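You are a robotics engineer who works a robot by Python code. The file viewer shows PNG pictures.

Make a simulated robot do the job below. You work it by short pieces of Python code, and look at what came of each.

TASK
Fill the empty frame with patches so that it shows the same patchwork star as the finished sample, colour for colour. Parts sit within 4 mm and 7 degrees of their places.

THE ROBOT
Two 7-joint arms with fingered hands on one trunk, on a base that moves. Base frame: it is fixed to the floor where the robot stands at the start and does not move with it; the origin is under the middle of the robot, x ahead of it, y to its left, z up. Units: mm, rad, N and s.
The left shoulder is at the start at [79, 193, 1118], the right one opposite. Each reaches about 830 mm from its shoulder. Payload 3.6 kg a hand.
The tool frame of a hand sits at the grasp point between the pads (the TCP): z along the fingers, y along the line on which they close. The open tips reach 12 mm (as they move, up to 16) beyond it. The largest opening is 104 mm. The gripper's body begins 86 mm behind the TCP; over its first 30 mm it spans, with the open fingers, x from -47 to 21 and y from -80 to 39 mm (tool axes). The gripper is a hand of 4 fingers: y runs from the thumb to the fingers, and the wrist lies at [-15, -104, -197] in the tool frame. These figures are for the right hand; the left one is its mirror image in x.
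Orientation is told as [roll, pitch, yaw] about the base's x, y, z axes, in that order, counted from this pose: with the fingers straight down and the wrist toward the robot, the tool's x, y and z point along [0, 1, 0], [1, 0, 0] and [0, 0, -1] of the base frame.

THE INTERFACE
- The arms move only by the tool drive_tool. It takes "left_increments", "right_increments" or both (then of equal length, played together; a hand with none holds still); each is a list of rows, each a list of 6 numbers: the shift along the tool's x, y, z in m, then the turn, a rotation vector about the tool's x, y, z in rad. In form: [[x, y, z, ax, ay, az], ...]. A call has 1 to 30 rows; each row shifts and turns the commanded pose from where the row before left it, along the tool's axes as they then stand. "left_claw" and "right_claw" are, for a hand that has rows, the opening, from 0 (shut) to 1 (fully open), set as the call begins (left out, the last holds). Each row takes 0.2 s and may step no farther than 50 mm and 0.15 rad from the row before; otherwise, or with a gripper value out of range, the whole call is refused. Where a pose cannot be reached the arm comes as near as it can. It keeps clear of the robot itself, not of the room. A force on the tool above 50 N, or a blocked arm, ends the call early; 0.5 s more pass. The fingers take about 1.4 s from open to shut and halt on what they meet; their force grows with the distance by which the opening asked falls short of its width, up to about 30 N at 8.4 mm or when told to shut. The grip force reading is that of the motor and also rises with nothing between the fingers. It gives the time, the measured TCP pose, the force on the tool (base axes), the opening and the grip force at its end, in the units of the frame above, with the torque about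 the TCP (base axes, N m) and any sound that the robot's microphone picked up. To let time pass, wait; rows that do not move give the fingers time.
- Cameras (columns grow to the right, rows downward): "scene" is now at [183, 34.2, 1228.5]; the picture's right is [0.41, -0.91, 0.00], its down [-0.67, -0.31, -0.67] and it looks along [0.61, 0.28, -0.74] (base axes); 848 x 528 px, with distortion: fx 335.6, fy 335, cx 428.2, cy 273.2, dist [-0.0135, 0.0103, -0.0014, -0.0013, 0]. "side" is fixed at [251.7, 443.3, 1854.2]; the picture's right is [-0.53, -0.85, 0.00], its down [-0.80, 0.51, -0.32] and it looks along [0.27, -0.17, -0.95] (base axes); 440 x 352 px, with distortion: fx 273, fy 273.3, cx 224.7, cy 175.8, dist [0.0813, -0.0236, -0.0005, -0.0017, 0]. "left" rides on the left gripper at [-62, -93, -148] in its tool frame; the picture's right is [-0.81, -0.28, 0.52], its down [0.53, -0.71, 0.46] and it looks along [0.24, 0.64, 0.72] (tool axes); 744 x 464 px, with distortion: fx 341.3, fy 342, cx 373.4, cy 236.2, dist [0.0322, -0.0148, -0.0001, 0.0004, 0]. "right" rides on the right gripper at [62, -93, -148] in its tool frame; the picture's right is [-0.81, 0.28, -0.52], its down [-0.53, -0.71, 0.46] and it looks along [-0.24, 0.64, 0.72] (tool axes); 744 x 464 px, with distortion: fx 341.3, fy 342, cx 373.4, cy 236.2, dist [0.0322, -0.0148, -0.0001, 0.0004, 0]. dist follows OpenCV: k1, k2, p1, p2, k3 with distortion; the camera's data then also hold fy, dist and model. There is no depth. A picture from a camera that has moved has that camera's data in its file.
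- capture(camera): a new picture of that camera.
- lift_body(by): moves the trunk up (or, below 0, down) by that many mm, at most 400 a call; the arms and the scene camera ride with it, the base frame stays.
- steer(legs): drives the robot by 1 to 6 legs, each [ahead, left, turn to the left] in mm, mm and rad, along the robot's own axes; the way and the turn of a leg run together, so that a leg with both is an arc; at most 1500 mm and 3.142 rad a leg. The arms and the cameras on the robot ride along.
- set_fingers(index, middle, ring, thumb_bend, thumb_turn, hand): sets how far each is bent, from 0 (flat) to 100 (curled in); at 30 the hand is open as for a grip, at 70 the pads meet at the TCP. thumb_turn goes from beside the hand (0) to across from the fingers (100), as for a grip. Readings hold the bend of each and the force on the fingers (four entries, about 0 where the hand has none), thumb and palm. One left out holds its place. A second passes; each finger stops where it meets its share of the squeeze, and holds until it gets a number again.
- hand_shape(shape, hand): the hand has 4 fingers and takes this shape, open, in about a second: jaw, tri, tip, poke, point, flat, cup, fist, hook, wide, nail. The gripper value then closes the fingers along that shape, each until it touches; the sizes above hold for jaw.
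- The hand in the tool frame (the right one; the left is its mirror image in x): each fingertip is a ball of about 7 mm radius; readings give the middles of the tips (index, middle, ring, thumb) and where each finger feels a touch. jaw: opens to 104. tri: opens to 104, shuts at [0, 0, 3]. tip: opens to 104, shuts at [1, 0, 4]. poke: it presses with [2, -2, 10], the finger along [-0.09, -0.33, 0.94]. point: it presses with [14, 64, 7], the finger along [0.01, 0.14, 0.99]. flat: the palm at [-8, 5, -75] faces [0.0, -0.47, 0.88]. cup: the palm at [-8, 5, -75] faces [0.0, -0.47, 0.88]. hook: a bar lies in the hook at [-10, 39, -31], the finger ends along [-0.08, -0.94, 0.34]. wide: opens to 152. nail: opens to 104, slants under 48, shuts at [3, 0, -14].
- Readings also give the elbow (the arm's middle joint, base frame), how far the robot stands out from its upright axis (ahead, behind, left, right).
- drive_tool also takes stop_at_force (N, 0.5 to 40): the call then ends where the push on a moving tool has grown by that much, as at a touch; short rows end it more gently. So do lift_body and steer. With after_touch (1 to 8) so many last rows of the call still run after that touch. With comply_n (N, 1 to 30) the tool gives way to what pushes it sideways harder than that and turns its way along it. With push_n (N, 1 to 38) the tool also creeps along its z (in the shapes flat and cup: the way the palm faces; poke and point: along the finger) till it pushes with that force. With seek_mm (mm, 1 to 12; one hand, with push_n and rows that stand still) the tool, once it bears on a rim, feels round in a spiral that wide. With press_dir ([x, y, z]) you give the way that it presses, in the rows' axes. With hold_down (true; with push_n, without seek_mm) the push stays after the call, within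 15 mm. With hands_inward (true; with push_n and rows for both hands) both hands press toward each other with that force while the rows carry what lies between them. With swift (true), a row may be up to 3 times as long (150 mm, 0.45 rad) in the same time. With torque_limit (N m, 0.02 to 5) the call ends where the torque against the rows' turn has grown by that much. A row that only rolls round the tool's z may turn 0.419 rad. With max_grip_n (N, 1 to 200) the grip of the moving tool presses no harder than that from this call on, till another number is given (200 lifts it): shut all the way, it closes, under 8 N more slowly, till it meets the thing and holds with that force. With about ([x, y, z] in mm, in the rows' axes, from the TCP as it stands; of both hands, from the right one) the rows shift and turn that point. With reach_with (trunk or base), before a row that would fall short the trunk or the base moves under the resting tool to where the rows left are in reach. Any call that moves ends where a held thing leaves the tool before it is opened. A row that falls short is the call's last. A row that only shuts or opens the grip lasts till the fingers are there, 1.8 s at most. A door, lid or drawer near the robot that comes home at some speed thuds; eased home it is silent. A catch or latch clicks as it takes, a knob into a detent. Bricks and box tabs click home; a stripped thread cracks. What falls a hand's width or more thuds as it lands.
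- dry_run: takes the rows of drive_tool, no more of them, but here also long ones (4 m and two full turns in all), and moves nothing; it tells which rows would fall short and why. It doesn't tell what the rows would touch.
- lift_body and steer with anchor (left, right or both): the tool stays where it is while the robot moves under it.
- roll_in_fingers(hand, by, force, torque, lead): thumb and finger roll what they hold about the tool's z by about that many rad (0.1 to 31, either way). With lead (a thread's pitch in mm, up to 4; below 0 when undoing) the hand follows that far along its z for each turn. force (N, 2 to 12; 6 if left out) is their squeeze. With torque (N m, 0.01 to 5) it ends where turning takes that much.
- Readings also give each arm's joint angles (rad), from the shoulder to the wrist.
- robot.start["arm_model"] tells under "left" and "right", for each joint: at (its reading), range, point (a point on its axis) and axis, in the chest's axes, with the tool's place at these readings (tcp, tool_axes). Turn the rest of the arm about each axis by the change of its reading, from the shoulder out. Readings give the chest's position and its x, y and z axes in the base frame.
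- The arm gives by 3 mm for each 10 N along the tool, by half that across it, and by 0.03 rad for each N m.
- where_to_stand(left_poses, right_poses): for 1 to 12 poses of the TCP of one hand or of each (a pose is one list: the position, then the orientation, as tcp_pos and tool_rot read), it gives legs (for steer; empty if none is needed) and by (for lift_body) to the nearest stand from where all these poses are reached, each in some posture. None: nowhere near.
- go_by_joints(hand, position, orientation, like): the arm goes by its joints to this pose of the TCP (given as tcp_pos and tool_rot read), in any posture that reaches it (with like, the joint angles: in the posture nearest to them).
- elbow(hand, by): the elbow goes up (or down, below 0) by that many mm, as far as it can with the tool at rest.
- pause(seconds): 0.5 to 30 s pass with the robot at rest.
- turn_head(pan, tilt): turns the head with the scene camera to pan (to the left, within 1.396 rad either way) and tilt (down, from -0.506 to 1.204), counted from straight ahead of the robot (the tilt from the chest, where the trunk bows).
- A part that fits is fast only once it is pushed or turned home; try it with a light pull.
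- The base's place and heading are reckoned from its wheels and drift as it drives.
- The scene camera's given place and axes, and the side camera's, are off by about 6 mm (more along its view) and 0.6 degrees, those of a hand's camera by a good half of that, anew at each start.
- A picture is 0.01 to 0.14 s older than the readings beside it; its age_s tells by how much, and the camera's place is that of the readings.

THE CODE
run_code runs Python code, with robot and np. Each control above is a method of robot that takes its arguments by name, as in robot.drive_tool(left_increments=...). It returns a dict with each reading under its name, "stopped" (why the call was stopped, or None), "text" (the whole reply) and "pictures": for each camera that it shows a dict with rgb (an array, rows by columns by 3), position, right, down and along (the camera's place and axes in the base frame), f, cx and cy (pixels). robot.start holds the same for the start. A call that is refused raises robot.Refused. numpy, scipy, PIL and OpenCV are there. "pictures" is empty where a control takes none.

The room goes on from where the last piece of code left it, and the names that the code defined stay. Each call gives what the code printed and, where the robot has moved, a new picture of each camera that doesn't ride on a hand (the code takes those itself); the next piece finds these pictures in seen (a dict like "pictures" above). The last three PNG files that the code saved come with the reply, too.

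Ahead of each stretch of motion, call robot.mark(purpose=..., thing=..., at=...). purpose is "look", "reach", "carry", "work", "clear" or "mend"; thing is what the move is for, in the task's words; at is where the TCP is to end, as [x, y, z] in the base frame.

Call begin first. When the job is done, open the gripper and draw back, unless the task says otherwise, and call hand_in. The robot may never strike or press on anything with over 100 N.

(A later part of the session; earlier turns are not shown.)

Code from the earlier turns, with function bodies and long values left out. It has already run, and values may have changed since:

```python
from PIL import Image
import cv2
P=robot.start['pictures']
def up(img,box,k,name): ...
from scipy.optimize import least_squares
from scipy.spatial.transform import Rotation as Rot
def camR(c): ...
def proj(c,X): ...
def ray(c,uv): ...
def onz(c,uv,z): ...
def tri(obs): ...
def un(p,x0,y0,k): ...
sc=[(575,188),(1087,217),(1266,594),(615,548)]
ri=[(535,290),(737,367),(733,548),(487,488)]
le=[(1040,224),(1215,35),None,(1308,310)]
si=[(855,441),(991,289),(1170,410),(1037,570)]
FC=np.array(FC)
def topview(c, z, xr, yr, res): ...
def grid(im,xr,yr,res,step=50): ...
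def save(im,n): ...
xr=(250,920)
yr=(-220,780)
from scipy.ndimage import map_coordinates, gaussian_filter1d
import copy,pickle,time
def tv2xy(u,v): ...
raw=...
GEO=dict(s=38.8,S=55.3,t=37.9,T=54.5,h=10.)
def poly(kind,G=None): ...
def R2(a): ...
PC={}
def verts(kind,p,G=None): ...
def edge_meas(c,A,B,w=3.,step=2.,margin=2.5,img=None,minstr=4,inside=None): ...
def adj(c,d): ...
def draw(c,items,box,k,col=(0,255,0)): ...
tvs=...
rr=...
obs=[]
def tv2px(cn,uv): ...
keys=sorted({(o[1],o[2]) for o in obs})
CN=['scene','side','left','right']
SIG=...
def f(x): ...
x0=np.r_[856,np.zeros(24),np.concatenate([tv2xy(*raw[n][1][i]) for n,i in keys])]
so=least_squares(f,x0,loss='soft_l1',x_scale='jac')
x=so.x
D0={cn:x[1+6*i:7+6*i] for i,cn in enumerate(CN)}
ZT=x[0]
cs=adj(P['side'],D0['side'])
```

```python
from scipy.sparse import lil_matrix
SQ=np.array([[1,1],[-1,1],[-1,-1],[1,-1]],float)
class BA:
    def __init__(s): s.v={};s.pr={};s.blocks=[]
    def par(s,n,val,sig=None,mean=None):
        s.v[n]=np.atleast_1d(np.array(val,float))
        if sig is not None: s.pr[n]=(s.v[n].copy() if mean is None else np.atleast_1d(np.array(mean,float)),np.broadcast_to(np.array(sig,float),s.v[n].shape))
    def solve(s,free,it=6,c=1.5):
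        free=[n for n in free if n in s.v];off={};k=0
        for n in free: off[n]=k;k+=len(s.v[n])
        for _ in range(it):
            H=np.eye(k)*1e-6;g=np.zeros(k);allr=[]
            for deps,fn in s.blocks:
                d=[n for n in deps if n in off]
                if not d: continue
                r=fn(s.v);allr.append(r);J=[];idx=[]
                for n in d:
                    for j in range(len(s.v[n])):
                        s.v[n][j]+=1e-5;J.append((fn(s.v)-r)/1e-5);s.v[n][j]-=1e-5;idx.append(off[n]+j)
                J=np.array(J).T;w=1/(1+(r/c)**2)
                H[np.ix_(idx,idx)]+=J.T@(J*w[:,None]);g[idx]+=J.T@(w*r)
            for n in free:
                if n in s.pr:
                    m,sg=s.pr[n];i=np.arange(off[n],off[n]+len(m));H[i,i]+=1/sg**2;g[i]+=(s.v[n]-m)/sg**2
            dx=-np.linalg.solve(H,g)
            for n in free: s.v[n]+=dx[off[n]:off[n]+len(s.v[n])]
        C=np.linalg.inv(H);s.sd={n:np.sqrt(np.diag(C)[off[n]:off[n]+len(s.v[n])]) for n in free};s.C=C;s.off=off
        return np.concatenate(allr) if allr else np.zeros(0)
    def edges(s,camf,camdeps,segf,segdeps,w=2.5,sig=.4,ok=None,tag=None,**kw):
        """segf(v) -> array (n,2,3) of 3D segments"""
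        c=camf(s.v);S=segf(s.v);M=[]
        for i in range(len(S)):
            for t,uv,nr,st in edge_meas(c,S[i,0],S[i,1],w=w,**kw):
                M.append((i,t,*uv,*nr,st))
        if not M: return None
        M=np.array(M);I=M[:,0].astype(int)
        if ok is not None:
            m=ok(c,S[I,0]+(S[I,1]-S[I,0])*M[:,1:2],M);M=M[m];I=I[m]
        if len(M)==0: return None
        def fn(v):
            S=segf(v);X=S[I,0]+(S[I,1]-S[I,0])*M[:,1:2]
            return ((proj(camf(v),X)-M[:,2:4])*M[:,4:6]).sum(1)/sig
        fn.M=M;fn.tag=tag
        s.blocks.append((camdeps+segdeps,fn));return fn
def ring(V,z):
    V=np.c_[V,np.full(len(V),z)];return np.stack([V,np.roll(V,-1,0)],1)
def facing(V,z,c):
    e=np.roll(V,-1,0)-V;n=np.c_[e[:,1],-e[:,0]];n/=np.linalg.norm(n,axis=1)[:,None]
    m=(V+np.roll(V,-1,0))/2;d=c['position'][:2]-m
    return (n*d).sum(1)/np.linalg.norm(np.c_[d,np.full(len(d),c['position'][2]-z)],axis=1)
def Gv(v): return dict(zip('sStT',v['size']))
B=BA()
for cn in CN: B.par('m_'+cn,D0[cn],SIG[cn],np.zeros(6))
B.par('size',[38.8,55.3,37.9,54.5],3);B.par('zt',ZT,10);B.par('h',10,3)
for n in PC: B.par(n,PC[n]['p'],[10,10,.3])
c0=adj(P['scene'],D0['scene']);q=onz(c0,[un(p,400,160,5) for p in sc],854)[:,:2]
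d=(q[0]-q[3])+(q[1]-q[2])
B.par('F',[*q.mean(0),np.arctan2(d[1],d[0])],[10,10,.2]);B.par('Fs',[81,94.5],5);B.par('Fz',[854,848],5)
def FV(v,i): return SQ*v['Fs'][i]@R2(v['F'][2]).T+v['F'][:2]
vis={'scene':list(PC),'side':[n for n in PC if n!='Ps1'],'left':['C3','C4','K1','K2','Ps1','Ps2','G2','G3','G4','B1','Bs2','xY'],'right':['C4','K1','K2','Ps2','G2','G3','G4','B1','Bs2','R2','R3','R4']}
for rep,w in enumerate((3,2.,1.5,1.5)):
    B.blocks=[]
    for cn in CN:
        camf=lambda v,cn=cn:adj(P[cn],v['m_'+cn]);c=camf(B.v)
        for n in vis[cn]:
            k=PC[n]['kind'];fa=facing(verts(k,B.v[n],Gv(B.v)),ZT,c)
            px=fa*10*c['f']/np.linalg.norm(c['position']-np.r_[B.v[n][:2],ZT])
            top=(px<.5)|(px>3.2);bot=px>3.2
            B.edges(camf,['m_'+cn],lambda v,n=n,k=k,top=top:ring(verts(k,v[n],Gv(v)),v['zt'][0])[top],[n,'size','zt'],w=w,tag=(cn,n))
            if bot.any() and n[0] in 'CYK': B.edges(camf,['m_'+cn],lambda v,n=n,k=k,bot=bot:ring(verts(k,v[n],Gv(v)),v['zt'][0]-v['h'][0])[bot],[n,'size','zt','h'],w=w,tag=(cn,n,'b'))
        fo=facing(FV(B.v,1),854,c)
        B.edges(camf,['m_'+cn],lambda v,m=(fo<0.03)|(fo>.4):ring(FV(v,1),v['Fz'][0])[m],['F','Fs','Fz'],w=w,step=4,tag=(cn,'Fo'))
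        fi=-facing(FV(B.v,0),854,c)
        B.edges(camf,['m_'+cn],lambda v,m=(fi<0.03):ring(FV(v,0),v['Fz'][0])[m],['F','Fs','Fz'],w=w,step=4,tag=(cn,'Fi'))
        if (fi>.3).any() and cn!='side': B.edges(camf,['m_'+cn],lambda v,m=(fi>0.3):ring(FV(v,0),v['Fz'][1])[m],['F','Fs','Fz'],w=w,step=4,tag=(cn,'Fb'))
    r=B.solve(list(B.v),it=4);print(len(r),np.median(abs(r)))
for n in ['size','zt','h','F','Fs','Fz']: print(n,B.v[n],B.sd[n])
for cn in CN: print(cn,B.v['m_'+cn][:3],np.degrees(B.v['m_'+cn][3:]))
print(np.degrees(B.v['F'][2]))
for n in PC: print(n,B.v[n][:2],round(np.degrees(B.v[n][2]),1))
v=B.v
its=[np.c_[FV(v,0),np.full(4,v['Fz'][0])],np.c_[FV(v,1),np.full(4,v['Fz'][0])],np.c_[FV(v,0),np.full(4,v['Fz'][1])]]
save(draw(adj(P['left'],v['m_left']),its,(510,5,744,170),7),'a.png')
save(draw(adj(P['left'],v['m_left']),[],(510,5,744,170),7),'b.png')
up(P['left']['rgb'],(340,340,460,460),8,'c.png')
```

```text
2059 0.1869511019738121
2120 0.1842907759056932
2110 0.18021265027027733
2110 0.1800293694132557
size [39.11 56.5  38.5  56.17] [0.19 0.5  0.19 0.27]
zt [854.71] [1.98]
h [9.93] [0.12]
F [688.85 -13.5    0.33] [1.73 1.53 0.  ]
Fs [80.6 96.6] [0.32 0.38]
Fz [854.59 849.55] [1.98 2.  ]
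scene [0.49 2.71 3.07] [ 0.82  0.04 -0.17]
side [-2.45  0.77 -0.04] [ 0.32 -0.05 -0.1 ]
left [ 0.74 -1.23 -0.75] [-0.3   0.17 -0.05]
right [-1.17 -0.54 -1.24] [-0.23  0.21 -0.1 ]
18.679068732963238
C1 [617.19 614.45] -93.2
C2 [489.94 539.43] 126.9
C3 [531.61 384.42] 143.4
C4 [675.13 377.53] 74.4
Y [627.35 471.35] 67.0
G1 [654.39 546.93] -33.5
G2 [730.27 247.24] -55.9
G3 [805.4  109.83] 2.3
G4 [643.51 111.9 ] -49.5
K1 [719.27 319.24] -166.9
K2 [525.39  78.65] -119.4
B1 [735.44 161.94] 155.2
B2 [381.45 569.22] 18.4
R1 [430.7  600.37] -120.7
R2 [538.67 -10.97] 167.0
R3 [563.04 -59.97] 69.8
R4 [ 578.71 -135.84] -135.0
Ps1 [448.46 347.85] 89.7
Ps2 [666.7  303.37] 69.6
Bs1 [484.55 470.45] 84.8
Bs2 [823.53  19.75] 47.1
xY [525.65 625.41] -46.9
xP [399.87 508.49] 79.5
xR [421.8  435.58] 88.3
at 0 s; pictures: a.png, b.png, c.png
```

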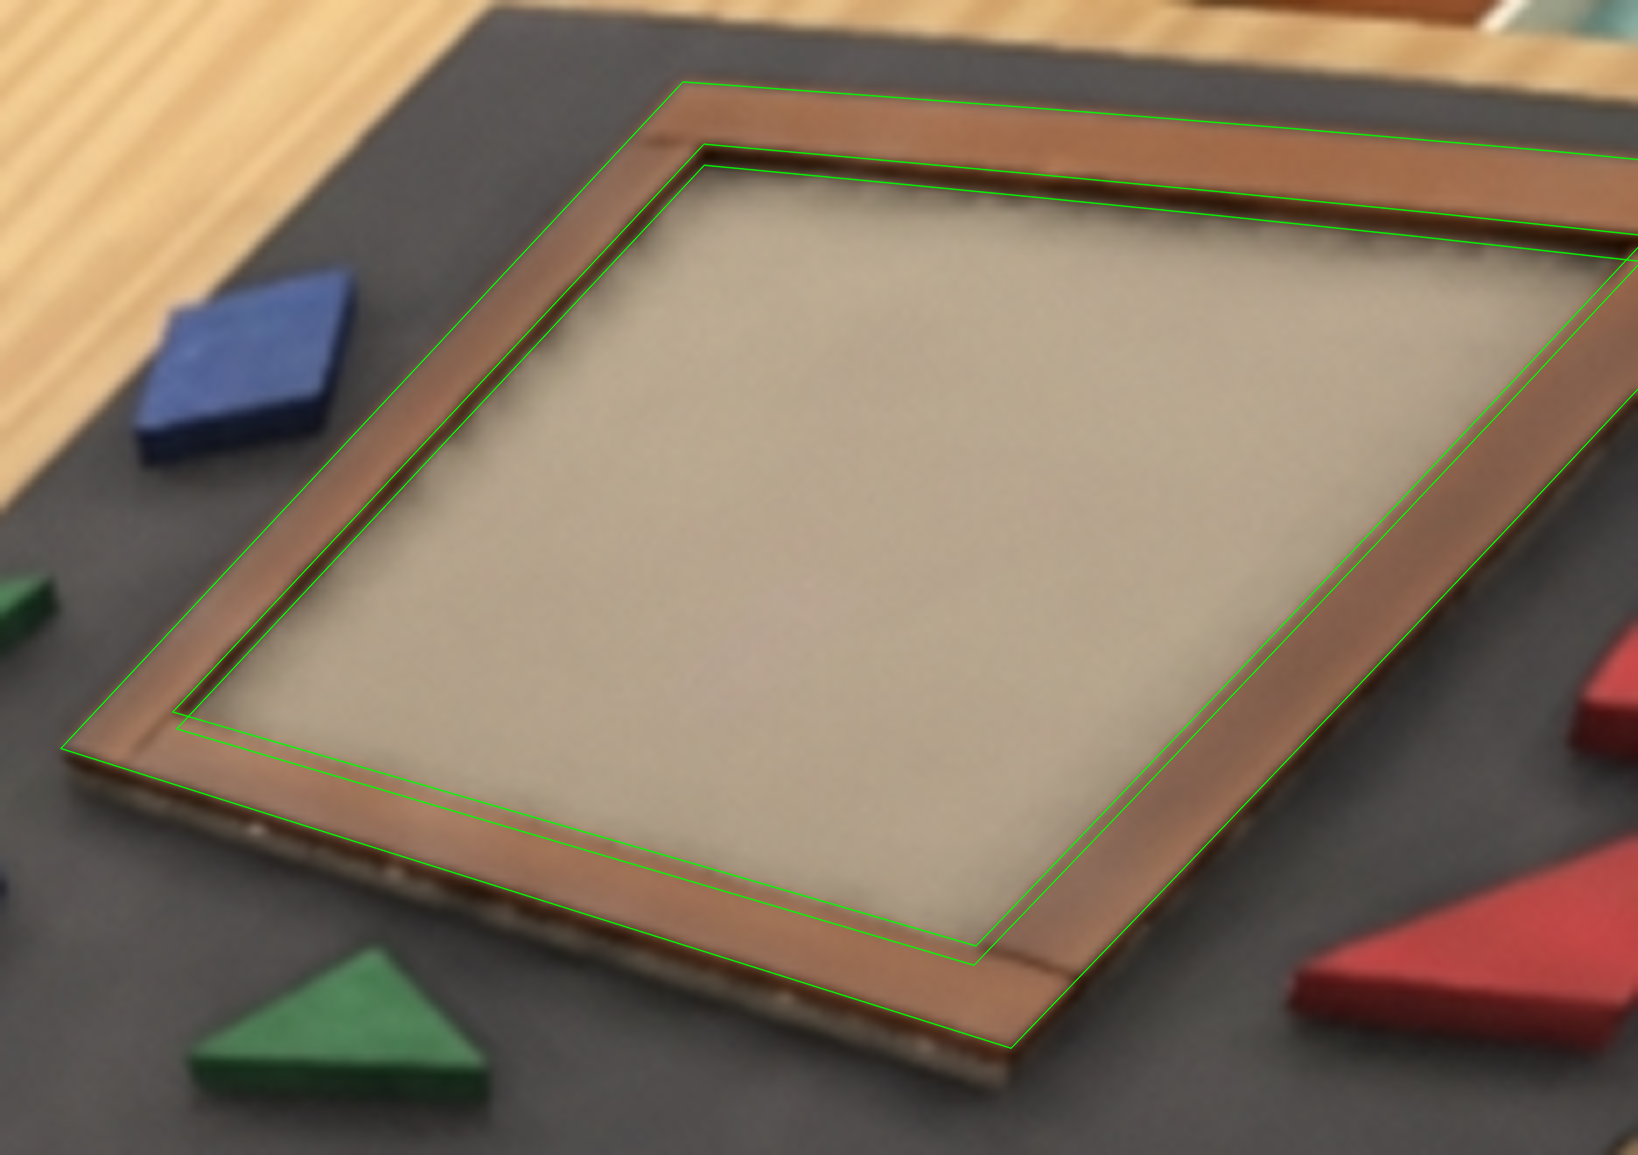

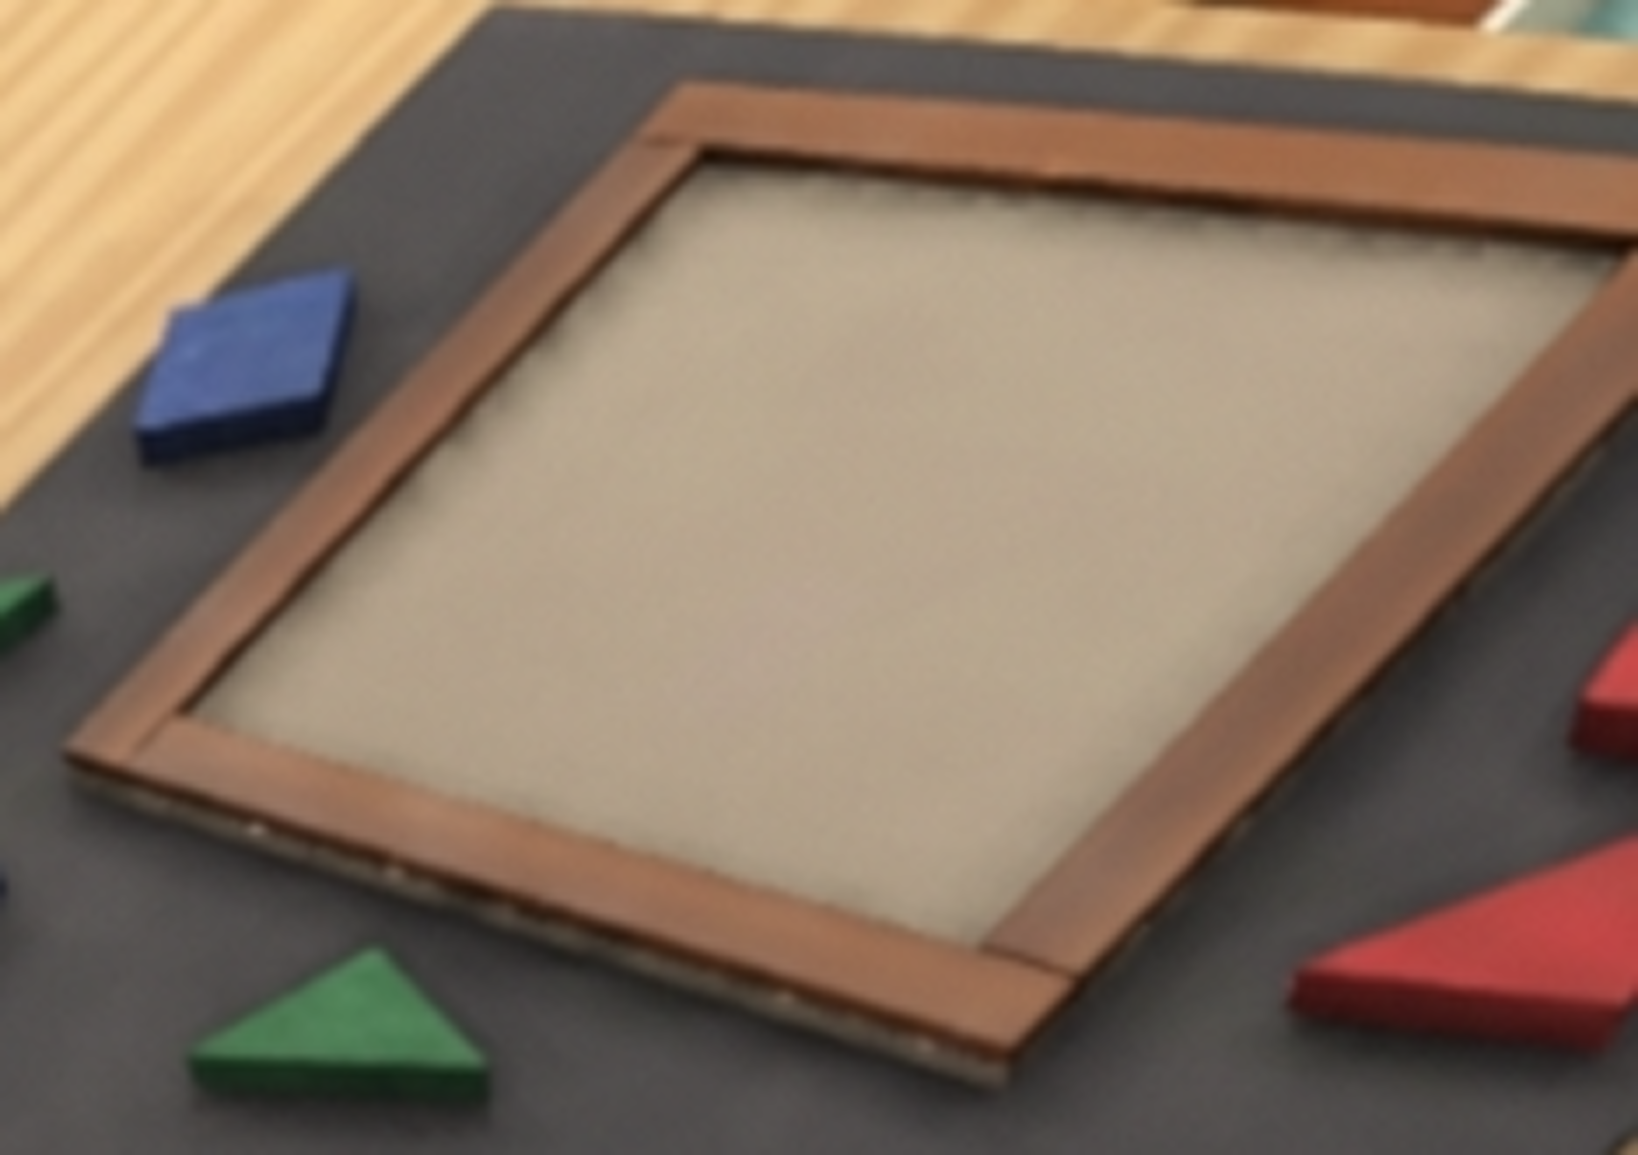

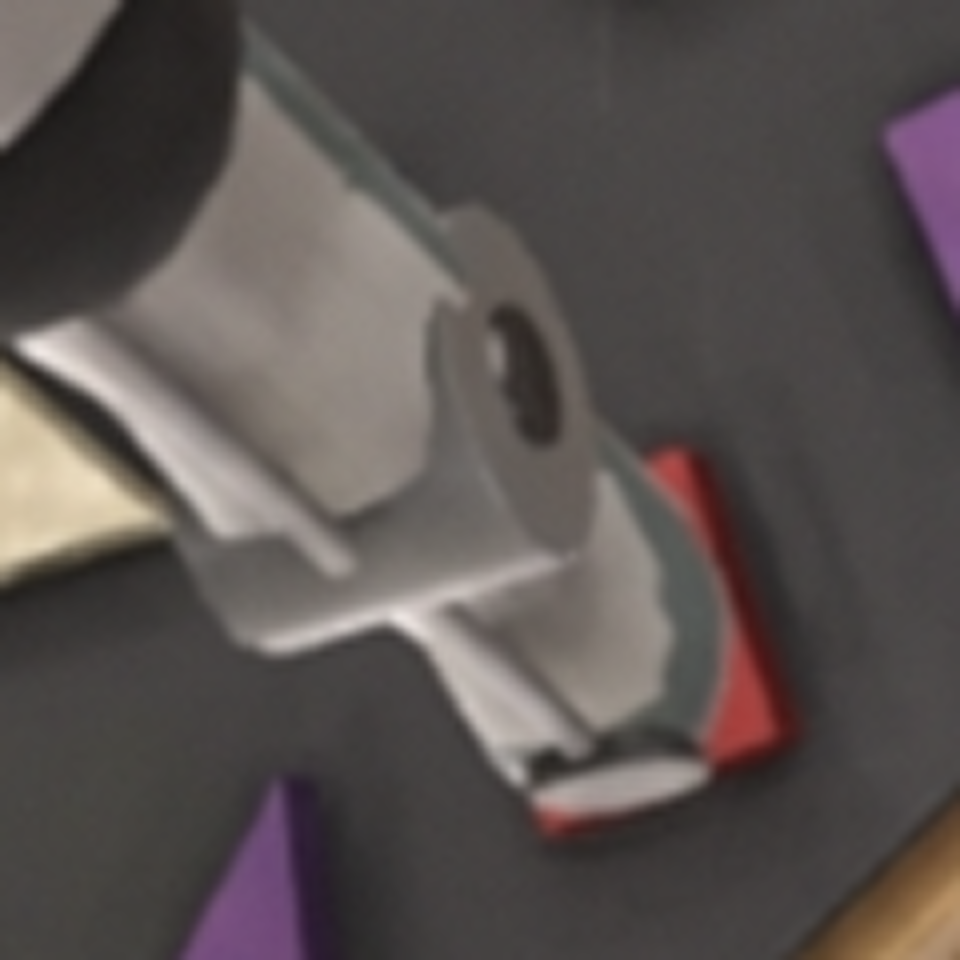

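```python
cs=adj(P['side'],B.v['m_side'])
up(P['side']['rgb'],(0,0,440,352),3,'a.png')
save(grid(topview(cs,100,(-500,900),(-700,900),1.4),(-500,900),(-700,900),1.4,100),'b.png')
save(grid(topview(cs,843,(100,1200),(-600,900),1.1),(100,1200),(-600,900),1.1,100),'c.png')
print(robot.dry_run(left_increments=[[0.0,0.2,0.25,0,0,0]])['text'])
print(robot.where_to_stand(left_poses=[[689,-13,860,0,0,0],[689,-13,860,0,0,-1.2],[381,569,860,0,0,0],[617,614,860,0,0,0]],right_poses=[[689,-13,860,0,0,0],[823,20,860,0,0,0],[578,-135,860,0,0,0],[689,-13,860,0,0,1.2]]))
```

```text
every row is in reach
left fingertips at the last pose, as now bent (base frame): [[681.0, 321.0, 872.0], [682.0, 338.0, 871.0], [683.0, 355.0, 875.0], [564.0, 327.0, 873.0]]
{'stopped': None, 'text': 'legs: [[150.0, 75.0, 0.0]]\nby: 0.0', 'legs': [[150.0, 75.0, 0.0]], 'by': 0.0, 'pictures': {}}
at 0 s; pictures: scene, side, a.png, b.png, c.png
```

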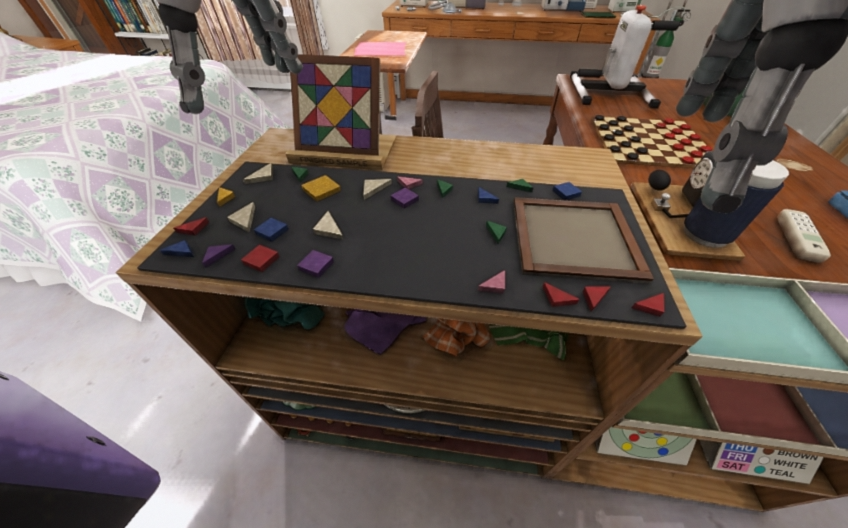

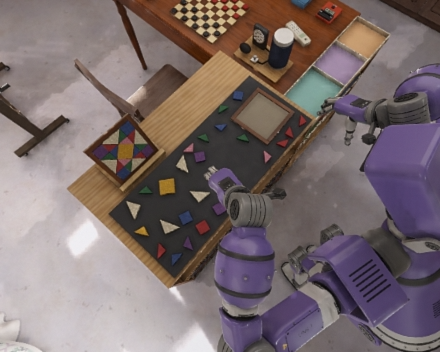

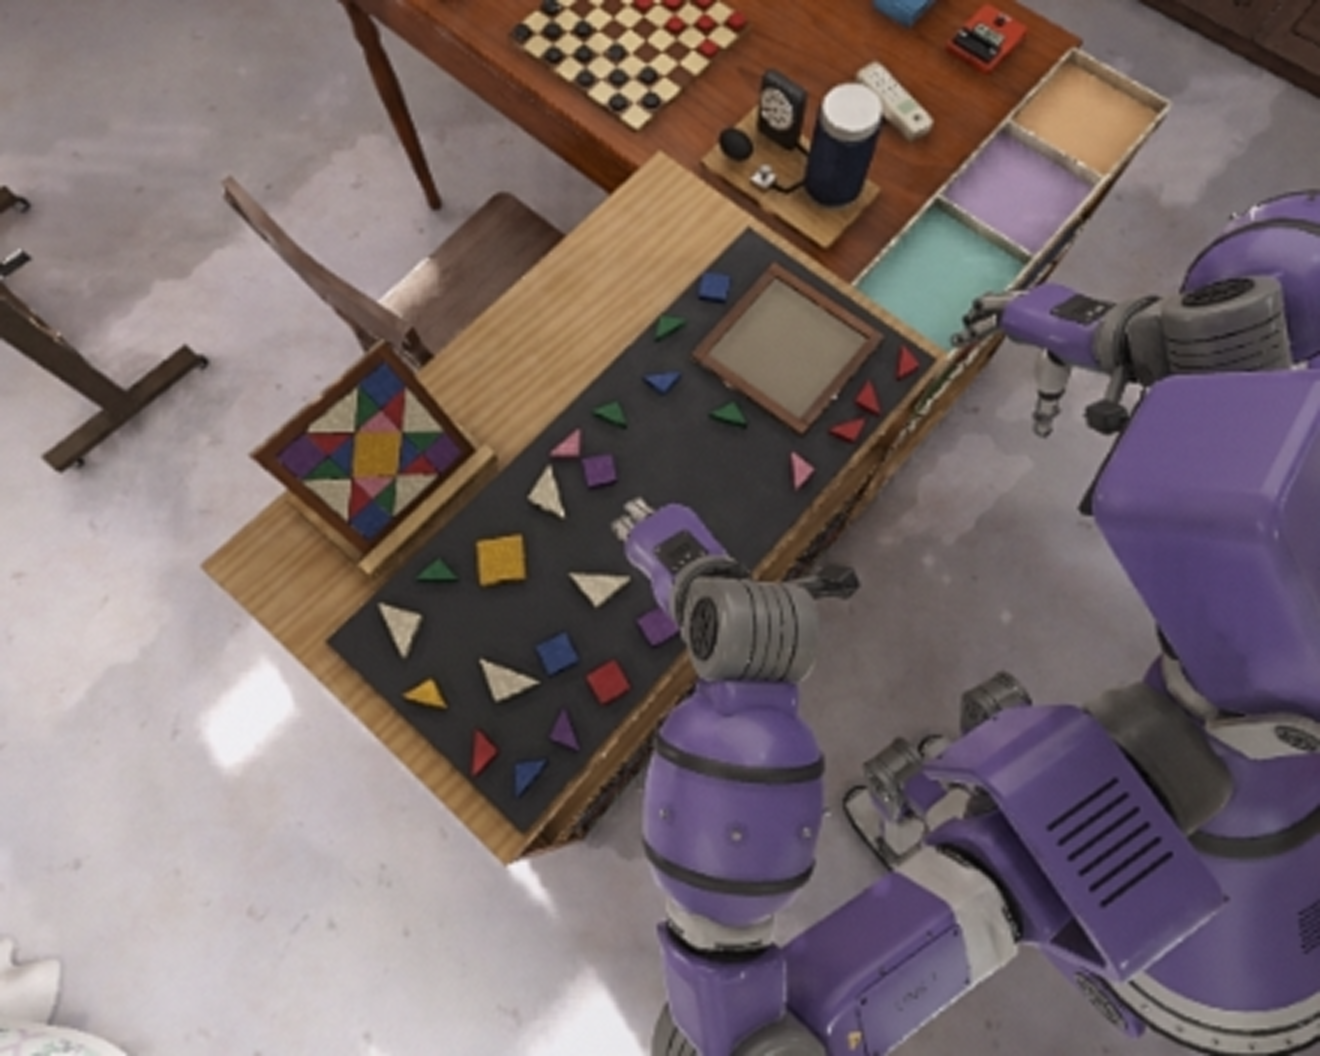

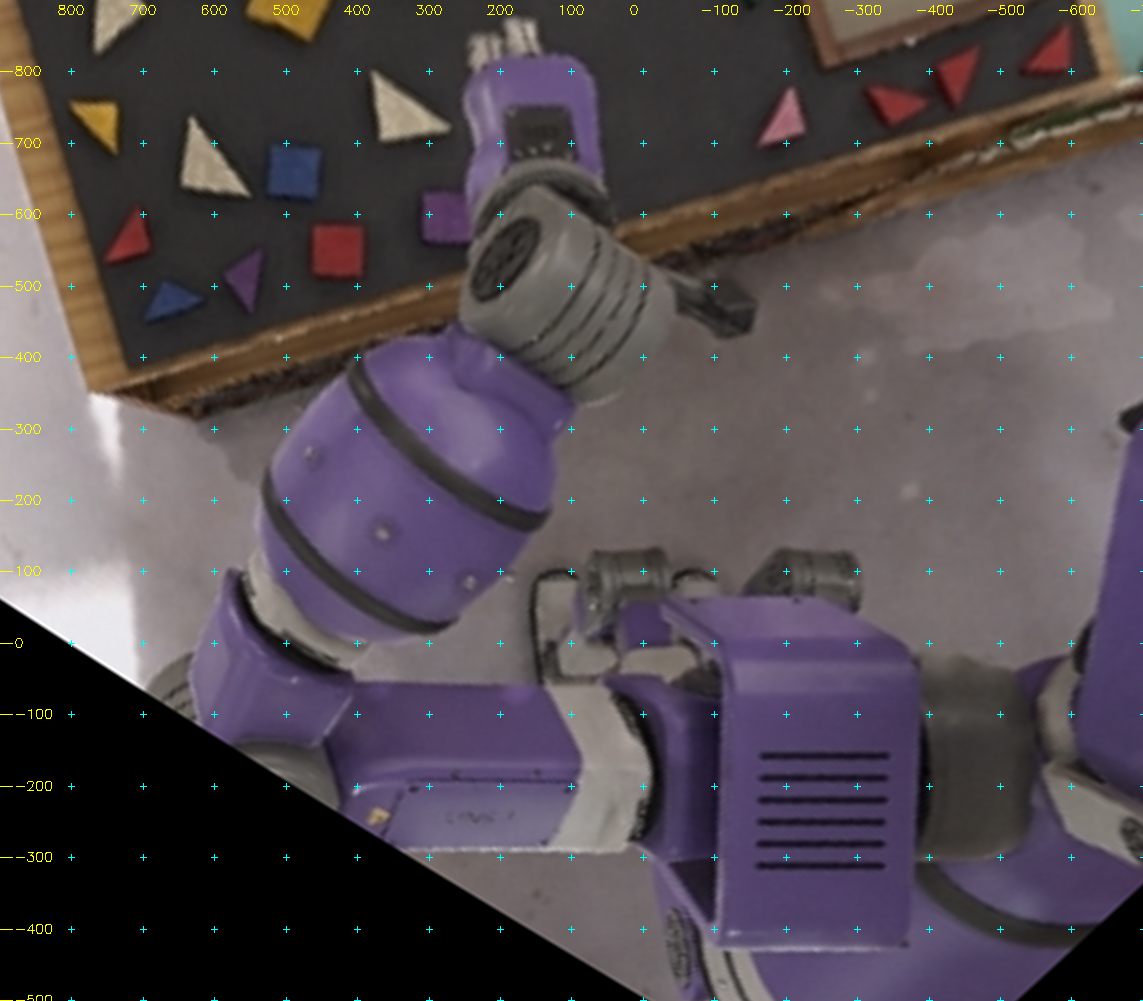

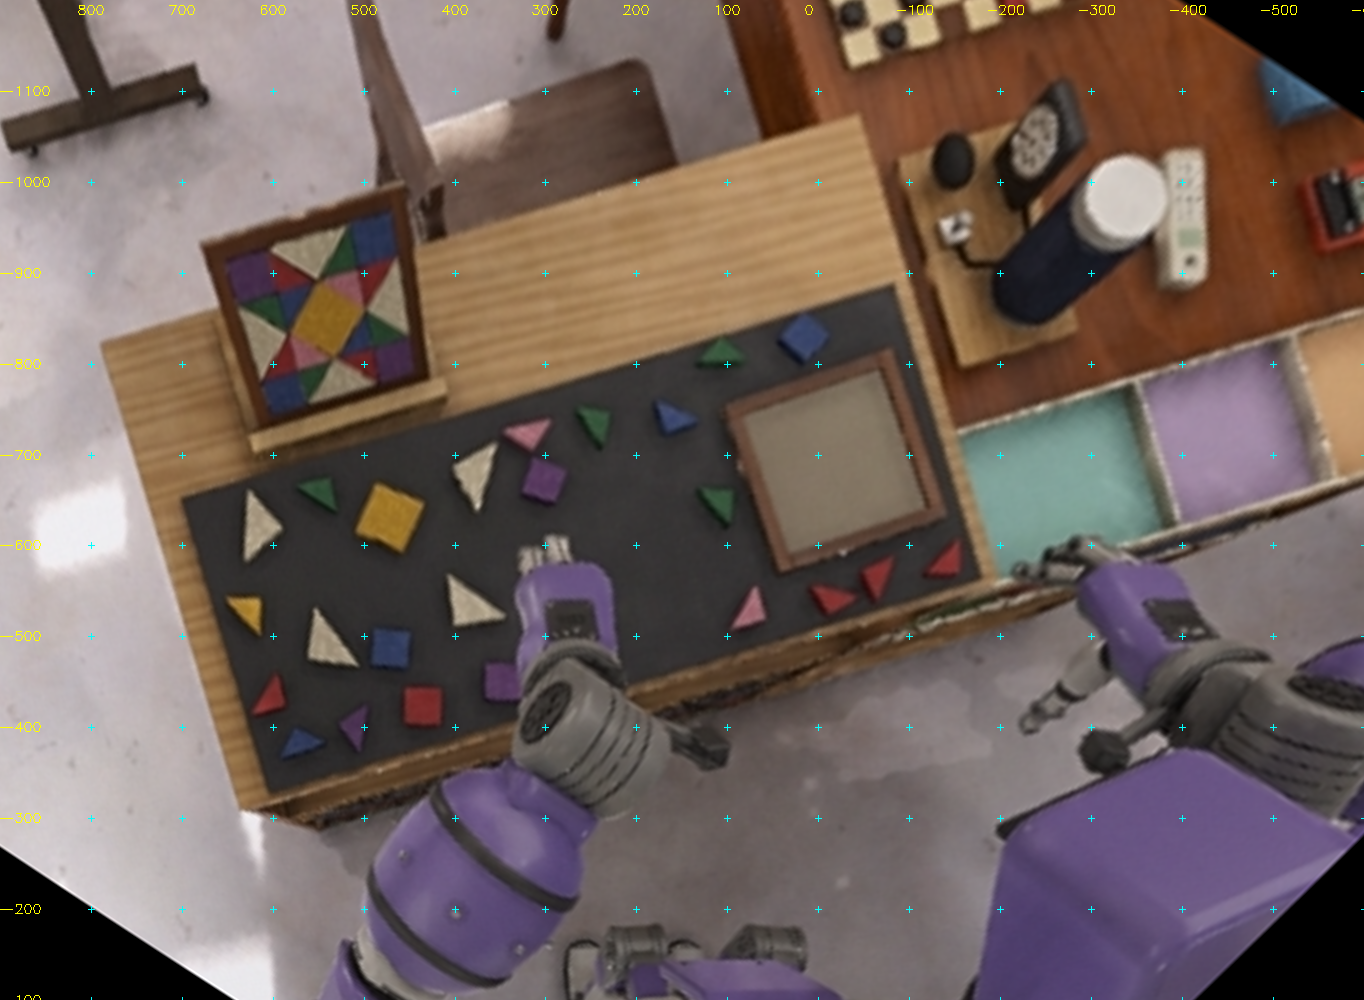

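```python
AM=robot.start['arm_model']
def rodr(k,a):
    K=np.array([[0,-k[2],k[1]],[k[2],0,-k[0]],[-k[1],k[0],0]]);return np.eye(3)+np.sin(a)*K+(1-np.cos(a))*K@K
class Arm:
    def __init__(s,h):
        m=AM[h];s.q0=np.array(m['at']);s.rg=np.array(m['range']);s.p=np.array(m['point']);s.a=np.array(m['axis']);s.a/=np.linalg.norm(s.a,axis=1)[:,None]
        s.t=np.array(m['tcp']);u,_,vt=np.linalg.svd(np.array(m['tool_axes']).T);s.R=u@vt
    def fk(s,q):
        R=np.eye(3);t=np.zeros(3);ps=[];ax=[]
        for i in range(7):
            ps.append(R@s.p[i]+t);ax.append(R@s.a[i])
            Ri=rodr(s.a[i],q[i]-s.q0[i]);t=t+R@(s.p[i]-Ri@s.p[i]);R=R@Ri
        return R@s.t+t,R@s.R,np.array(ps),np.array(ax)
    def ik(s,p,R,q,it=25):
        q=q.copy();mid=s.rg.mean(1);hw=(s.rg[:,1]-s.rg[:,0])/2
        for k in range(it):
            t,Rc,ps,ax=s.fk(q);e=np.r_[(p-t)/300,cv2.Rodrigues(R@Rc.T)[0].ravel()]
            J=np.r_[np.cross(ax,t-ps).T/300,ax.T];Ji=J.T@np.linalg.inv(J@J.T+1e-3*np.eye(6))
            u=(q-mid)/hw;dq=Ji@e+((np.eye(7)-Ji@J)@(-.3*u**5) if k<it-6 else 0)
            q=np.clip(q+dq*min(1,.4/max(abs(dq).max(),1e-9)),s.rg[:,0],s.rg[:,1])
        t,Rc,ps,ax=s.fk(q)
        return q,np.linalg.norm(p-t)+300*np.linalg.norm(cv2.Rodrigues(R@Rc.T)[0]),ps
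ARM={h:Arm(h) for h in('left','right')}
R0=np.array([[0,1,0],[1,0,0],[0,0,-1.]]).T
def Rz(a): return rodr([0,0,1],a)
def toolR(rpy): return Rot.from_euler('xyz',rpy).as_matrix()@R0
CH_p=np.array([59.7,1.9,1127.5]);CH_R=np.array(robot.start['chest axes']).T
def tochest(b,p,R):
    Rb=Rz(b[2]);cp=np.r_[b[:2],0]+Rb@CH_p;cR=Rb@CH_R
    return cR.T@(p-cp),cR.T@R
def yawrange(h,b,xy,z=862,y0=None):
    A=ARM[h];p=np.r_[xy,z];sh=np.array(b[:2])+R2(b[2])@[77,193 if h=='left' else -193]
    if y0 is None: y0=np.arctan2(*(xy-sh)[::-1])-(.4 if h=='left' else -.4)
    q=np.array(robot.start['left_joint angles'])*(1 if h=='left' else np.array([1,1,-1,1,-1,-1,-1]))
    q,e,_=A.ik(*tochest(b,p,toolR([0,0,y0])),q,60)
    if e>1: return None
    out=[]
    for sg in(-1,1):
        qq=q;y=y0
        while abs(y-y0)<3.6:
            q2,e,_=A.ik(*tochest(b,p,toolR([0,0,y+sg*.15])),qq,12)
            if e>1.5 or q2[3]<.45 or np.min(np.minimum(q2-A.rg[:,0],A.rg[:,1]-q2))<.06: break
            qq=q2;y+=sg*.15
        out.append(int(np.degrees(y)))
    return out
Fp=B.v['F'].copy()
def f2w(ab,F=None):
    F=Fp if F is None else F
    return np.asarray(ab,float)@R2(F[2]).T+F[:2]
t0=time.time()
for b in ([200,-20,0],[240,0,0],[230,20,.28],[260,-20,0.1],[210,80,-.1]):
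    print('base',b)
    print('  frame',[yawrange('left',b,f2w(ab)) for ab in((0,0),(55,55),(55,-55),(-55,55),(-55,-55))])
    print('  ',{n:yawrange('left',b,B.v[n][:2]) for n in('C1','G1','R1','B2','Ps1','G3','Bs2','R4','K2')})
print(time.time()-t0)
```

```text
base [200, -20, 0]
  frame [[-47, -47], [-97, -11], None, [-115, -29], None]
   {'C1': [-39, 166], 'G1': [-64, 167], 'R1': [-90, 124], 'B2': [-85, 121], 'Ps1': None, 'G3': [-72, -3], 'Bs2': None, 'R4': None, 'K2': None}
base [240, 0, 0]
  frame [[-51, -51], [-101, -15], None, [-121, -43], None]
   {'C1': [-71, 194], 'G1': [-88, 186], 'R1': [-86, 120], 'B2': [-88, 117], 'Ps1': None, 'G3': [-92, -6], 'Bs2': None, 'R4': None, 'K2': None}
base [230, 20, 0.28]
  frame [None, None, None, None, None]
   {'C1': [-62, 152], 'G1': [-87, 127], 'R1': [-147, 178], 'B2': [-160, 114], 'Ps1': None, 'G3': None, 'Bs2': None, 'R4': None, 'K2': None}
base [260, -20, 0.1]
  frame [None, [-91, -31], None, [-102, -50], None]
   {'C1': [-62, 187], 'G1': [-87, 196], 'R1': [-85, 129], 'B2': [-88, 117], 'Ps1': None, 'G3': [-74, -13], 'Bs2': None, 'R4': None, 'K2': None}
base [210, 80, -0.1]
  frame [None, [-49, -49], None, [-60, -60], None]
   {'C1': [-146, 188], 'G1': [-112, 162], 'R1': [-107, 72], 'B2': None, 'Ps1': None, 'G3': [-74, -31], 'Bs2': None, 'R4': None, 'K2': None}
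6.820981502532959
at 0 s; pictures: none, as the robot has not moved
```

```python
def wrap(a): return (a+np.pi)%(2*np.pi)-np.pi
def zyz(R,a1,a2,a3):
    a2=a2-a1*(a1@a2);a2/=np.linalg.norm(a2);Bm=np.array([np.cross(a2,a1),a2,a1]).T
    l=Bm.T@a3;b0=np.arctan2(l[0],l[2]);M=Bm.T@R@Bm@rodr([0,1,0],b0)
    be=np.arccos(np.clip(M[:,2,2],-1,1));t1=np.arctan2(M[:,1,2],M[:,0,2]);t3=np.arctan2(M[:,2,1],-M[:,2,0])
    return [np.c_[t1,be-b0,t3],np.c_[t1+np.pi,-be-b0,t3+np.pi]]
SW=np.radians(np.arange(-180,180,6.))
def prep(A):
    A.S=A.p[1];A.W=A.p[5];A.wt=A.R.T@(A.W-A.t)
    A.q4=np.linspace(.22,A.rg[3,1],200);A.w4=np.array([rodr(A.a[3],q-A.q0[3])@(A.W-A.p[3])+A.p[3]-A.S for q in A.q4]);A.d4=np.linalg.norm(A.w4,axis=1)
for A in ARM.values(): prep(A)
def allik(A,p,R):
    W=p+R@A.wt;d=np.linalg.norm(W-A.S)
    if not A.d4.min()<d<A.d4.max(): return None
    q4=np.interp(-d,-A.d4,A.q4);R4=rodr(A.a[3],q4-A.q0[3]);w=R4@(A.W-A.p[3])+A.p[3]-A.S;w/=np.linalg.norm(w);n=(W-A.S)/d
    e=A.p[3]-A.S;e=e-w*(e@w);e/=np.linalg.norm(e)
    upv=CH_R.T@[0,0,1.];u=upv-n*(upv@n);u/=np.linalg.norm(u)
    Rb=np.array([n,u,np.cross(n,u)]).T@np.array([w,e,np.cross(w,e)])
    Rs=Rot.from_rotvec(n[None]*SW[:,None]).as_matrix()@Rb
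    Rw=np.transpose(Rs@R4,(0,2,1))@(R@A.R.T)
    Q=[]
    for s in zyz(Rs,*A.a[:3]):
        for wv in zyz(Rw,*A.a[4:]):
            q=np.c_[s,np.full(len(SW),q4-A.q0[3]),wv]+A.q0;mid=A.rg.mean(1);Q.append(wrap(q-mid)+mid)
    Q=np.array(Q);mg=np.minimum(Q-A.rg[:,0],A.rg[:,1]-Q).min(2)
    el=(Rs@(A.p[3]-A.S))+A.S
    return Q,mg,el
def margin(h,b,p,yaw,br=None):
    r=allik(ARM[h],*tochest(b,p,toolR([0,0,yaw])))
    if r is None: return -1
    Q,mg,el=r;ez=(el@CH_R.T)[:,2]+CH_p[2]
    mg=np.where(ez[None]>960,mg,-1)
    if br is not None: mg=np.where(np.sign(Q[:,:,5])==br,mg,-1)
    return mg.max()
YS=np.arange(-180,180,10)
def bar(h,b,xy,z=862,br=None):
    return ''.join('#' if m>.2 else '+' if m>.05 else '.' for m in [margin(h,b,np.r_[xy,z],np.radians(y),br) for y in YS])
r=allik(ARM['left'],ARM['left'].t,ARM['left'].R);Q=r[0].reshape(-1,7);print(Q[np.argmin(abs(Q-ARM['left'].q0).max(1))],ARM['left'].q0)
for b in ([0,0,0],[200,-20,0],[200,-100,0.],[230,20,.28]):
    print('base',b,' '*20,'\n'+' '*12+'-180     -90      0        90')
    for n,xy in [('F',Fp[:2]),('Ffr',f2w((55,-55))),('Fnr',f2w((-55,-55)))]+[(n,B.v[n][:2]) for n in('C1','B2','Ps1','Ps2','G3','Bs2','R4','K2')]:
        print('%6s  L-  '%n,bar('left',b,xy,br=-1),' L+ ',bar('left',b,xy,br=1),' R+ ',bar('right',b,xy,br=1),' R- ',bar('right',b,xy,br=-1),sep='')
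```

```text
[ 0.63  1.82  0.5   2.11  1.72 -1.4   0.65] [ 0.64  1.83  0.49  2.11  1.72 -1.4   0.65]
base [0, 0, 0]                      
            -180     -90      0        90
     F  L-  ...........############............. L+ ...........###+########............. R+ .............#########+###.......... R- .............#############..........
   Ffr  L-  .................................... L+ .................................... R+ .................###+............... R- .................####...............
   Fnr  L-  ..........###########++............. L+ ..........####+######++............. R+ ..........############+#####........ R- ..........##################........
    C1  L-  ....................#######......... L+ ....................#######......... R+ .................................... R- ....................................
    B2  L-  ####++++############################ L+ #################################### R+ .................................... R- ....................................
   Ps1  L-  #############################++...++ L+ #################################### R+ .................................... R- ....................................
   Ps2  L-  ............#################....... L+ ............#################....... R+ .................................... R- ....................................
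    G3  L-  .................................... L+ .................................... R+ .................................... R- ....................................
   Bs2  L-  .................................... L+ .................................... R+ .................................... R- ....................................
    R4  L-  ........#############++............. L+ ........####+########++............. R+ ...+++################++#########... R- ...+++###########################...
    K2  L-  ############################+++..++# L+ ############+####################### R+ .........+++#############+########.. R- .........+++######################..
base [200, -20, 0]                      
            -180     -90      0        90
     F  L-  ###########################+++.++### L+ ###########+######################## R+ #########################+########## R- ####++.+++##########################
   Ffr  L-  ....#######################++....... L+ ....########+##############++....... R+ .....++#################+#########.. R- .....++###########################..
   Fnr  L-  #########################+++..++++## L+ ##########+###############++++++++## R+ #########################+########## R- #####++..+++########################
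    C1  L-  ..............#####################+ L+ ..............#####################+ R+ .................................... R- ....................................
    B2  L-  #################################### L+ #################################### R+ .................................... R- ....................................
   Ps1  L-  #############+++................++## L+ #############+++................++## R+ .................................... R- ....................................
   Ps2  L-  #############################++...++ L+ #################################### R+ .................................... R- ....................................
    G3  L-  ......########################+..... L+ ......########.###############+..... R+ ..............++#######+####........ R- ..............++############........
   Bs2  L-  .......####################+........ L+ .......######+#############+........ R+ ...........+###########+#####....... R- ...........+#################.......
    R4  L-  #####################++++.....++++## L+ #########+###########++++++...++++## R+ ############+++.........+.########## R- #######++...+++.........++##########
    K2  L-  ########++................+######### L+ ########++..............++########## R+ #####+++++++++++####+++++########### R- #####++++++...++####+++++###########
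base [200, -100, 0.0]                      
            -180     -90      0        90
     F  L-  ###########################+++.++### L+ ############.####################### R+ +........++++############+########## R- +........++++#######################
   Ffr  L-  ..+###########################++.... L+ ..+#########++################+++... R+ .........+++############+#######.... R- .........+++####################....
   Fnr  L-  ##########################+++.++#### L+ ###########.######################## R+ #########################+########## R- #####++.++++########################
    C1  L-  ..................##############.... L+ ..................##############.... R+ .................................... R- ....................................
    B2  L-  #######++++######################### L+ #######+++########################## R+ .................................... R- ....................................
   Ps1  L-  ##################++..........++#### L+ ##################++..........++#### R+ .................................... R- ....................................
   Ps2  L-  ###############################+++## L+ #################################### R+ .................................... R- ....................................
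    G3  L-  .......########################+.... L+ .......#######++###############+.... R+ ...................++##+++.......... R- ...................++####+..........
   Bs2  L-  .......######################+...... L+ .......#######.##############+...... R+ ...............+#######+####........ R- ...............+############........
    R4  L-  #############+++++#####++...+####### L+ #########+###+++++################## R+ ###############+++.....+++.######### R- ########++..++#+++.....+++##########
    K2  L-  #########++................++####### L+ #########++................++####### R+ ++...............++################# R- ++...............++#################
base [230, 20, 0.28]                      
            -180     -90      0        90
     F  L-  ...+##################+++........... L+ ...+##################+++........... R+ ###############+++++++++#+########## R- #######++...+##+++++++++############
   Ffr  L-  .......+###########+++.............. L+ .......+####+######+++.............. R+ ########################+########### R- ####++...++#########################
   Fnr  L-  ....++############+++............... L+ ....++#####+######+++............... R+ ############++..........++########## R- #######++...++..........++##########
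    C1  L-  ...........######################### L+ ...........######################### R+ .................................... R- ....................................
    B2  L-  ######################++++++++###### L+ ######################++++++++###### R+ .................................... R- ....................................
   Ps1  L-  ###########+++.................+++## L+ ###########+++.................+++## R+ ......................+++#####+##+++ R- ......................+++########+++
   Ps2  L-  #############################+++..++ L+ ##############+##################### R+ ...............++##########+######+. R- ...............++#################+.
    G3  L-  ........##################+......... L+ ........######+###########+......... R+ .......++################+#########. R- .......++##########################.
   Bs2  L-  .........+###########++............. L+ .........+####+######++............. R+ +..++++#################+##########+ R- +..++.++###########################+
    R4  L-  ....++#########+++.................. L+ ....++###+#####+++.................. R+ ######+++..................+++###### R- ######+++..................+++######
    K2  L-  ##########++.........++....+######## L+ ##########++.........++############# R+ ##############+++.............++#### R- ############++...............+++####
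at 0 s; pictures: none, as the robot has not moved
```

```python
import itertools
SL={ # name: (colour, kind, vertices in cells (a ahead, b left); right angle first)
'sFL':('P','s',[(2,2),(1,2),(1,1),(2,1)]),'sFR':('B','s',[(2,-1),(1,-1),(1,-2),(2,-2)]),
'sNL':('B','s',[(-1,2),(-2,2),(-2,1),(-1,1)]),'sNR':('P','s',[(-1,-1),(-2,-1),(-2,-2),(-1,-2)]),
'cF':('C','T',[(1,0),(2,1),(2,-1)]),'cN':('C','T',[(-1,0),(-2,1),(-2,-1)]),'cL':('C','T',[(0,1),(1,2),(-1,2)]),'cR':('C','T',[(0,-1),(1,-2),(-1,-2)]),
'rF':('R','t',[(1,1),(2,1),(1,0)]),'gF':('G','t',[(1,-1),(2,-1),(1,0)]),
'gL':('G','t',[(1,1),(1,2),(0,1)]),'rL':('R','t',[(-1,1),(-1,2),(0,1)]),
'rR':('R','t',[(1,-1),(1,-2),(0,-1)]),'gR':('G','t',[(-1,-1),(-1,-2),(0,-1)]),
'gN':('G','t',[(-1,1),(-2,1),(-1,0)]),'rN':('R','t',[(-1,-1),(-2,-1),(-1,0)]),
'iFL':('B','t',[(1,1),(1,0),(0,1)]),'iFR':('K','t',[(1,-1),(1,0),(0,-1)]),
'iNL':('K','t',[(-1,1),(-1,0),(0,1)]),'iNR':('B','t',[(-1,-1),(-1,0),(0,-1)]),
'mid':('Y','S',[(1,0),(0,1),(-1,0),(0,-1)])}
def slotpose(s,c=40.):
    col,k,V=SL[s];V=np.array(V,float)*c;m=V.mean(0)
    if k in 'tT': d=V[0]-(V[1]+V[2])/2;th=np.arctan2(d[1],d[0])
    else: th=0 if k=='s' else np.pi/4
    return np.r_[m,th]
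def toW(p,F=None):
    F=Fp if F is None else F
    return np.r_[f2w(p[:2],F),p[2]+F[2]]
for n in PC: PC[n]['p']=B.v[n].copy()
def mg2(b,xy,yaw,z=858,h='left'):
    out=[]
    r=allik(ARM[h],*tochest(b,np.r_[xy,z],toolR([0,0,yaw])))
    if r is None: return -1
    Q,mg,el=r;ez=(el@CH_R.T)[:,2]+CH_p[2]
    mg=np.minimum(mg,Q[:,:,3]-.4)
    ok=(ez[None]>1000)&(Q[:,:,5]*(1 if h=='left' else -1)<-.15)&(Q[:,:,1]<1.4)
    return np.where(ok,mg,-1).max()
groups={}
for n in PC:
    if n[0]!='x': groups.setdefault((n[0],PC[n]['kind']),[[],[]])[0].append(n)
for s in SL: groups[SL[s][:2]][1].append(s)
def plan(b,show=False,yw=0.0):
    tot=0;res=[]
    for (col,k),(ps,ss) in groups.items():
        gs=[0,np.pi] if k in 'tT' else [0,np.pi/2,np.pi,-np.pi/2]
        mp={n:[mg2(b,PC[n]['p'][:2],PC[n]['p'][2]+g) for g in gs] for n in ps}
        ms={s:[mg2(b,toW(slotpose(s))[:2],toW(slotpose(s))[2]+g,865) for g in gs] for s in ss}
        def best(n,s):
            o=[]
            for i,g in enumerate(gs):
                for j,g2 in enumerate(gs):
                    if k in 'tT' and i!=j: continue
                    y1=wrap(PC[n]['p'][2]+g);y2=wrap(toW(slotpose(s))[2]+g2)
                    m=min(mp[n][i],ms[s][j]);c=np.exp(-m*8)+.03*abs(wrap(y2+.8)-wrap(y1-.2)-1+.6)+.03*(wrap(y2+.6)**2)
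                    o.append((c,n,s,int(np.degrees(y1)),int(np.degrees(y2)),round(mp[n][i],2),round(ms[s][j],2)))
            return min(o)
        T={(n,s):best(n,s) for n in ps for s in ss}
        bp=min(([T[n,s] for n,s in zip(ps,pm)] for pm in itertools.permutations(ss)),key=lambda l:sum(x[0] for x in l))
        res+=bp
    return sum(x[0] for x in res),min(min(x[5:7]) for x in res),res
t0=time.time();out=[]
for bx in (80,130,180,230):
    for by in (-100,-40,20,80):
        for bh in (-.3,-.1,.1,.3):
            c,m,res=plan([bx,by,bh]);out.append((round(c,2),m,bx,by,bh))
out.sort();print(time.time()-t0)
for o in out[:14]: print(o)
for x in plan(out[0][2:])[2]: print(x[1:])
```

```text
12.003766059875488
(np.float64(1.83), np.float64(0.27), 180, -40, 0.1)
(np.float64(1.86), np.float64(0.2), 130, -40, -0.1)
(np.float64(1.99), np.float64(0.2), 130, 20, -0.3)
(np.float64(2.12), np.float64(0.2), 130, -40, -0.3)
(np.float64(2.14), np.float64(0.24), 130, 20, -0.1)
(np.float64(2.2), np.float64(0.24), 230, -40, 0.3)
(np.float64(2.23), np.float64(0.16), 180, -40, -0.1)
(np.float64(2.26), np.float64(0.19), 180, 20, -0.1)
(np.float64(2.42), np.float64(0.21), 130, 80, -0.3)
(np.float64(2.44), np.float64(0.19), 230, -40, 0.1)
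(np.float64(2.67), np.float64(0.13), 180, 20, 0.1)
(np.float64(2.74), np.float64(0.17), 230, -100, 0.1)
(np.float64(2.78), np.float64(0.21), 230, 20, 0.1)
(np.float64(2.81), np.float64(-0.0), 80, 20, -0.3)
('C1', 'cF', 86, 18, np.float64(0.66), np.float64(0.65))
('C2', 'cN', 126, 18, np.float64(0.32), np.float64(0.46))
('C3', 'cR', -36, -71, np.float64(0.52), np.float64(0.74))
('C4', 'cL', 74, -71, np.float64(0.47), np.float64(0.69))
('Y', 'mid', -23, -26, np.float64(1.0), np.float64(0.57))
('G1', 'gN', -33, 63, np.float64(0.44), np.float64(0.27))
('G2', 'gR', 124, -26, np.float64(0.27), np.float64(0.63))
('G3', 'gL', 2, -26, np.float64(0.87), np.float64(0.54))
('G4', 'gF', -49, -116, np.float64(0.45), np.float64(0.33))
('K1', 'iNL', 13, -26, np.float64(0.67), np.float64(0.41))
('K2', 'iFR', -119, -26, np.float64(0.45), np.float64(0.73))
('B1', 'iFL', -24, -116, np.float64(0.71), np.float64(0.65))
('B2', 'iNR', 18, -116, np.float64(0.61), np.float64(0.69))
('R1', 'rF', 59, -26, np.float64(0.56), np.float64(0.7))
('R2', 'rN', 167, -26, np.float64(0.5), np.float64(0.47))
('R3', 'rR', -110, -116, np.float64(0.64), np.float64(0.44))
('R4', 'rL', -134, -116, np.float64(0.49), np.float64(0.76))
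('Ps1', 'sFL', -90, -71, np.float64(0.52), np.float64(0.98))
('Ps2', 'sNR', -20, -71, np.float64(0.6), np.float64(0.74))
('Bs1', 'sNL', -5, -71, np.float64(0.49), np.float64(0.47))
('Bs2', 'sFR', -42, -71, np.float64(0.77), np.float64(0.68))
at 0 s; pictures: none, as the robot has not moved
```

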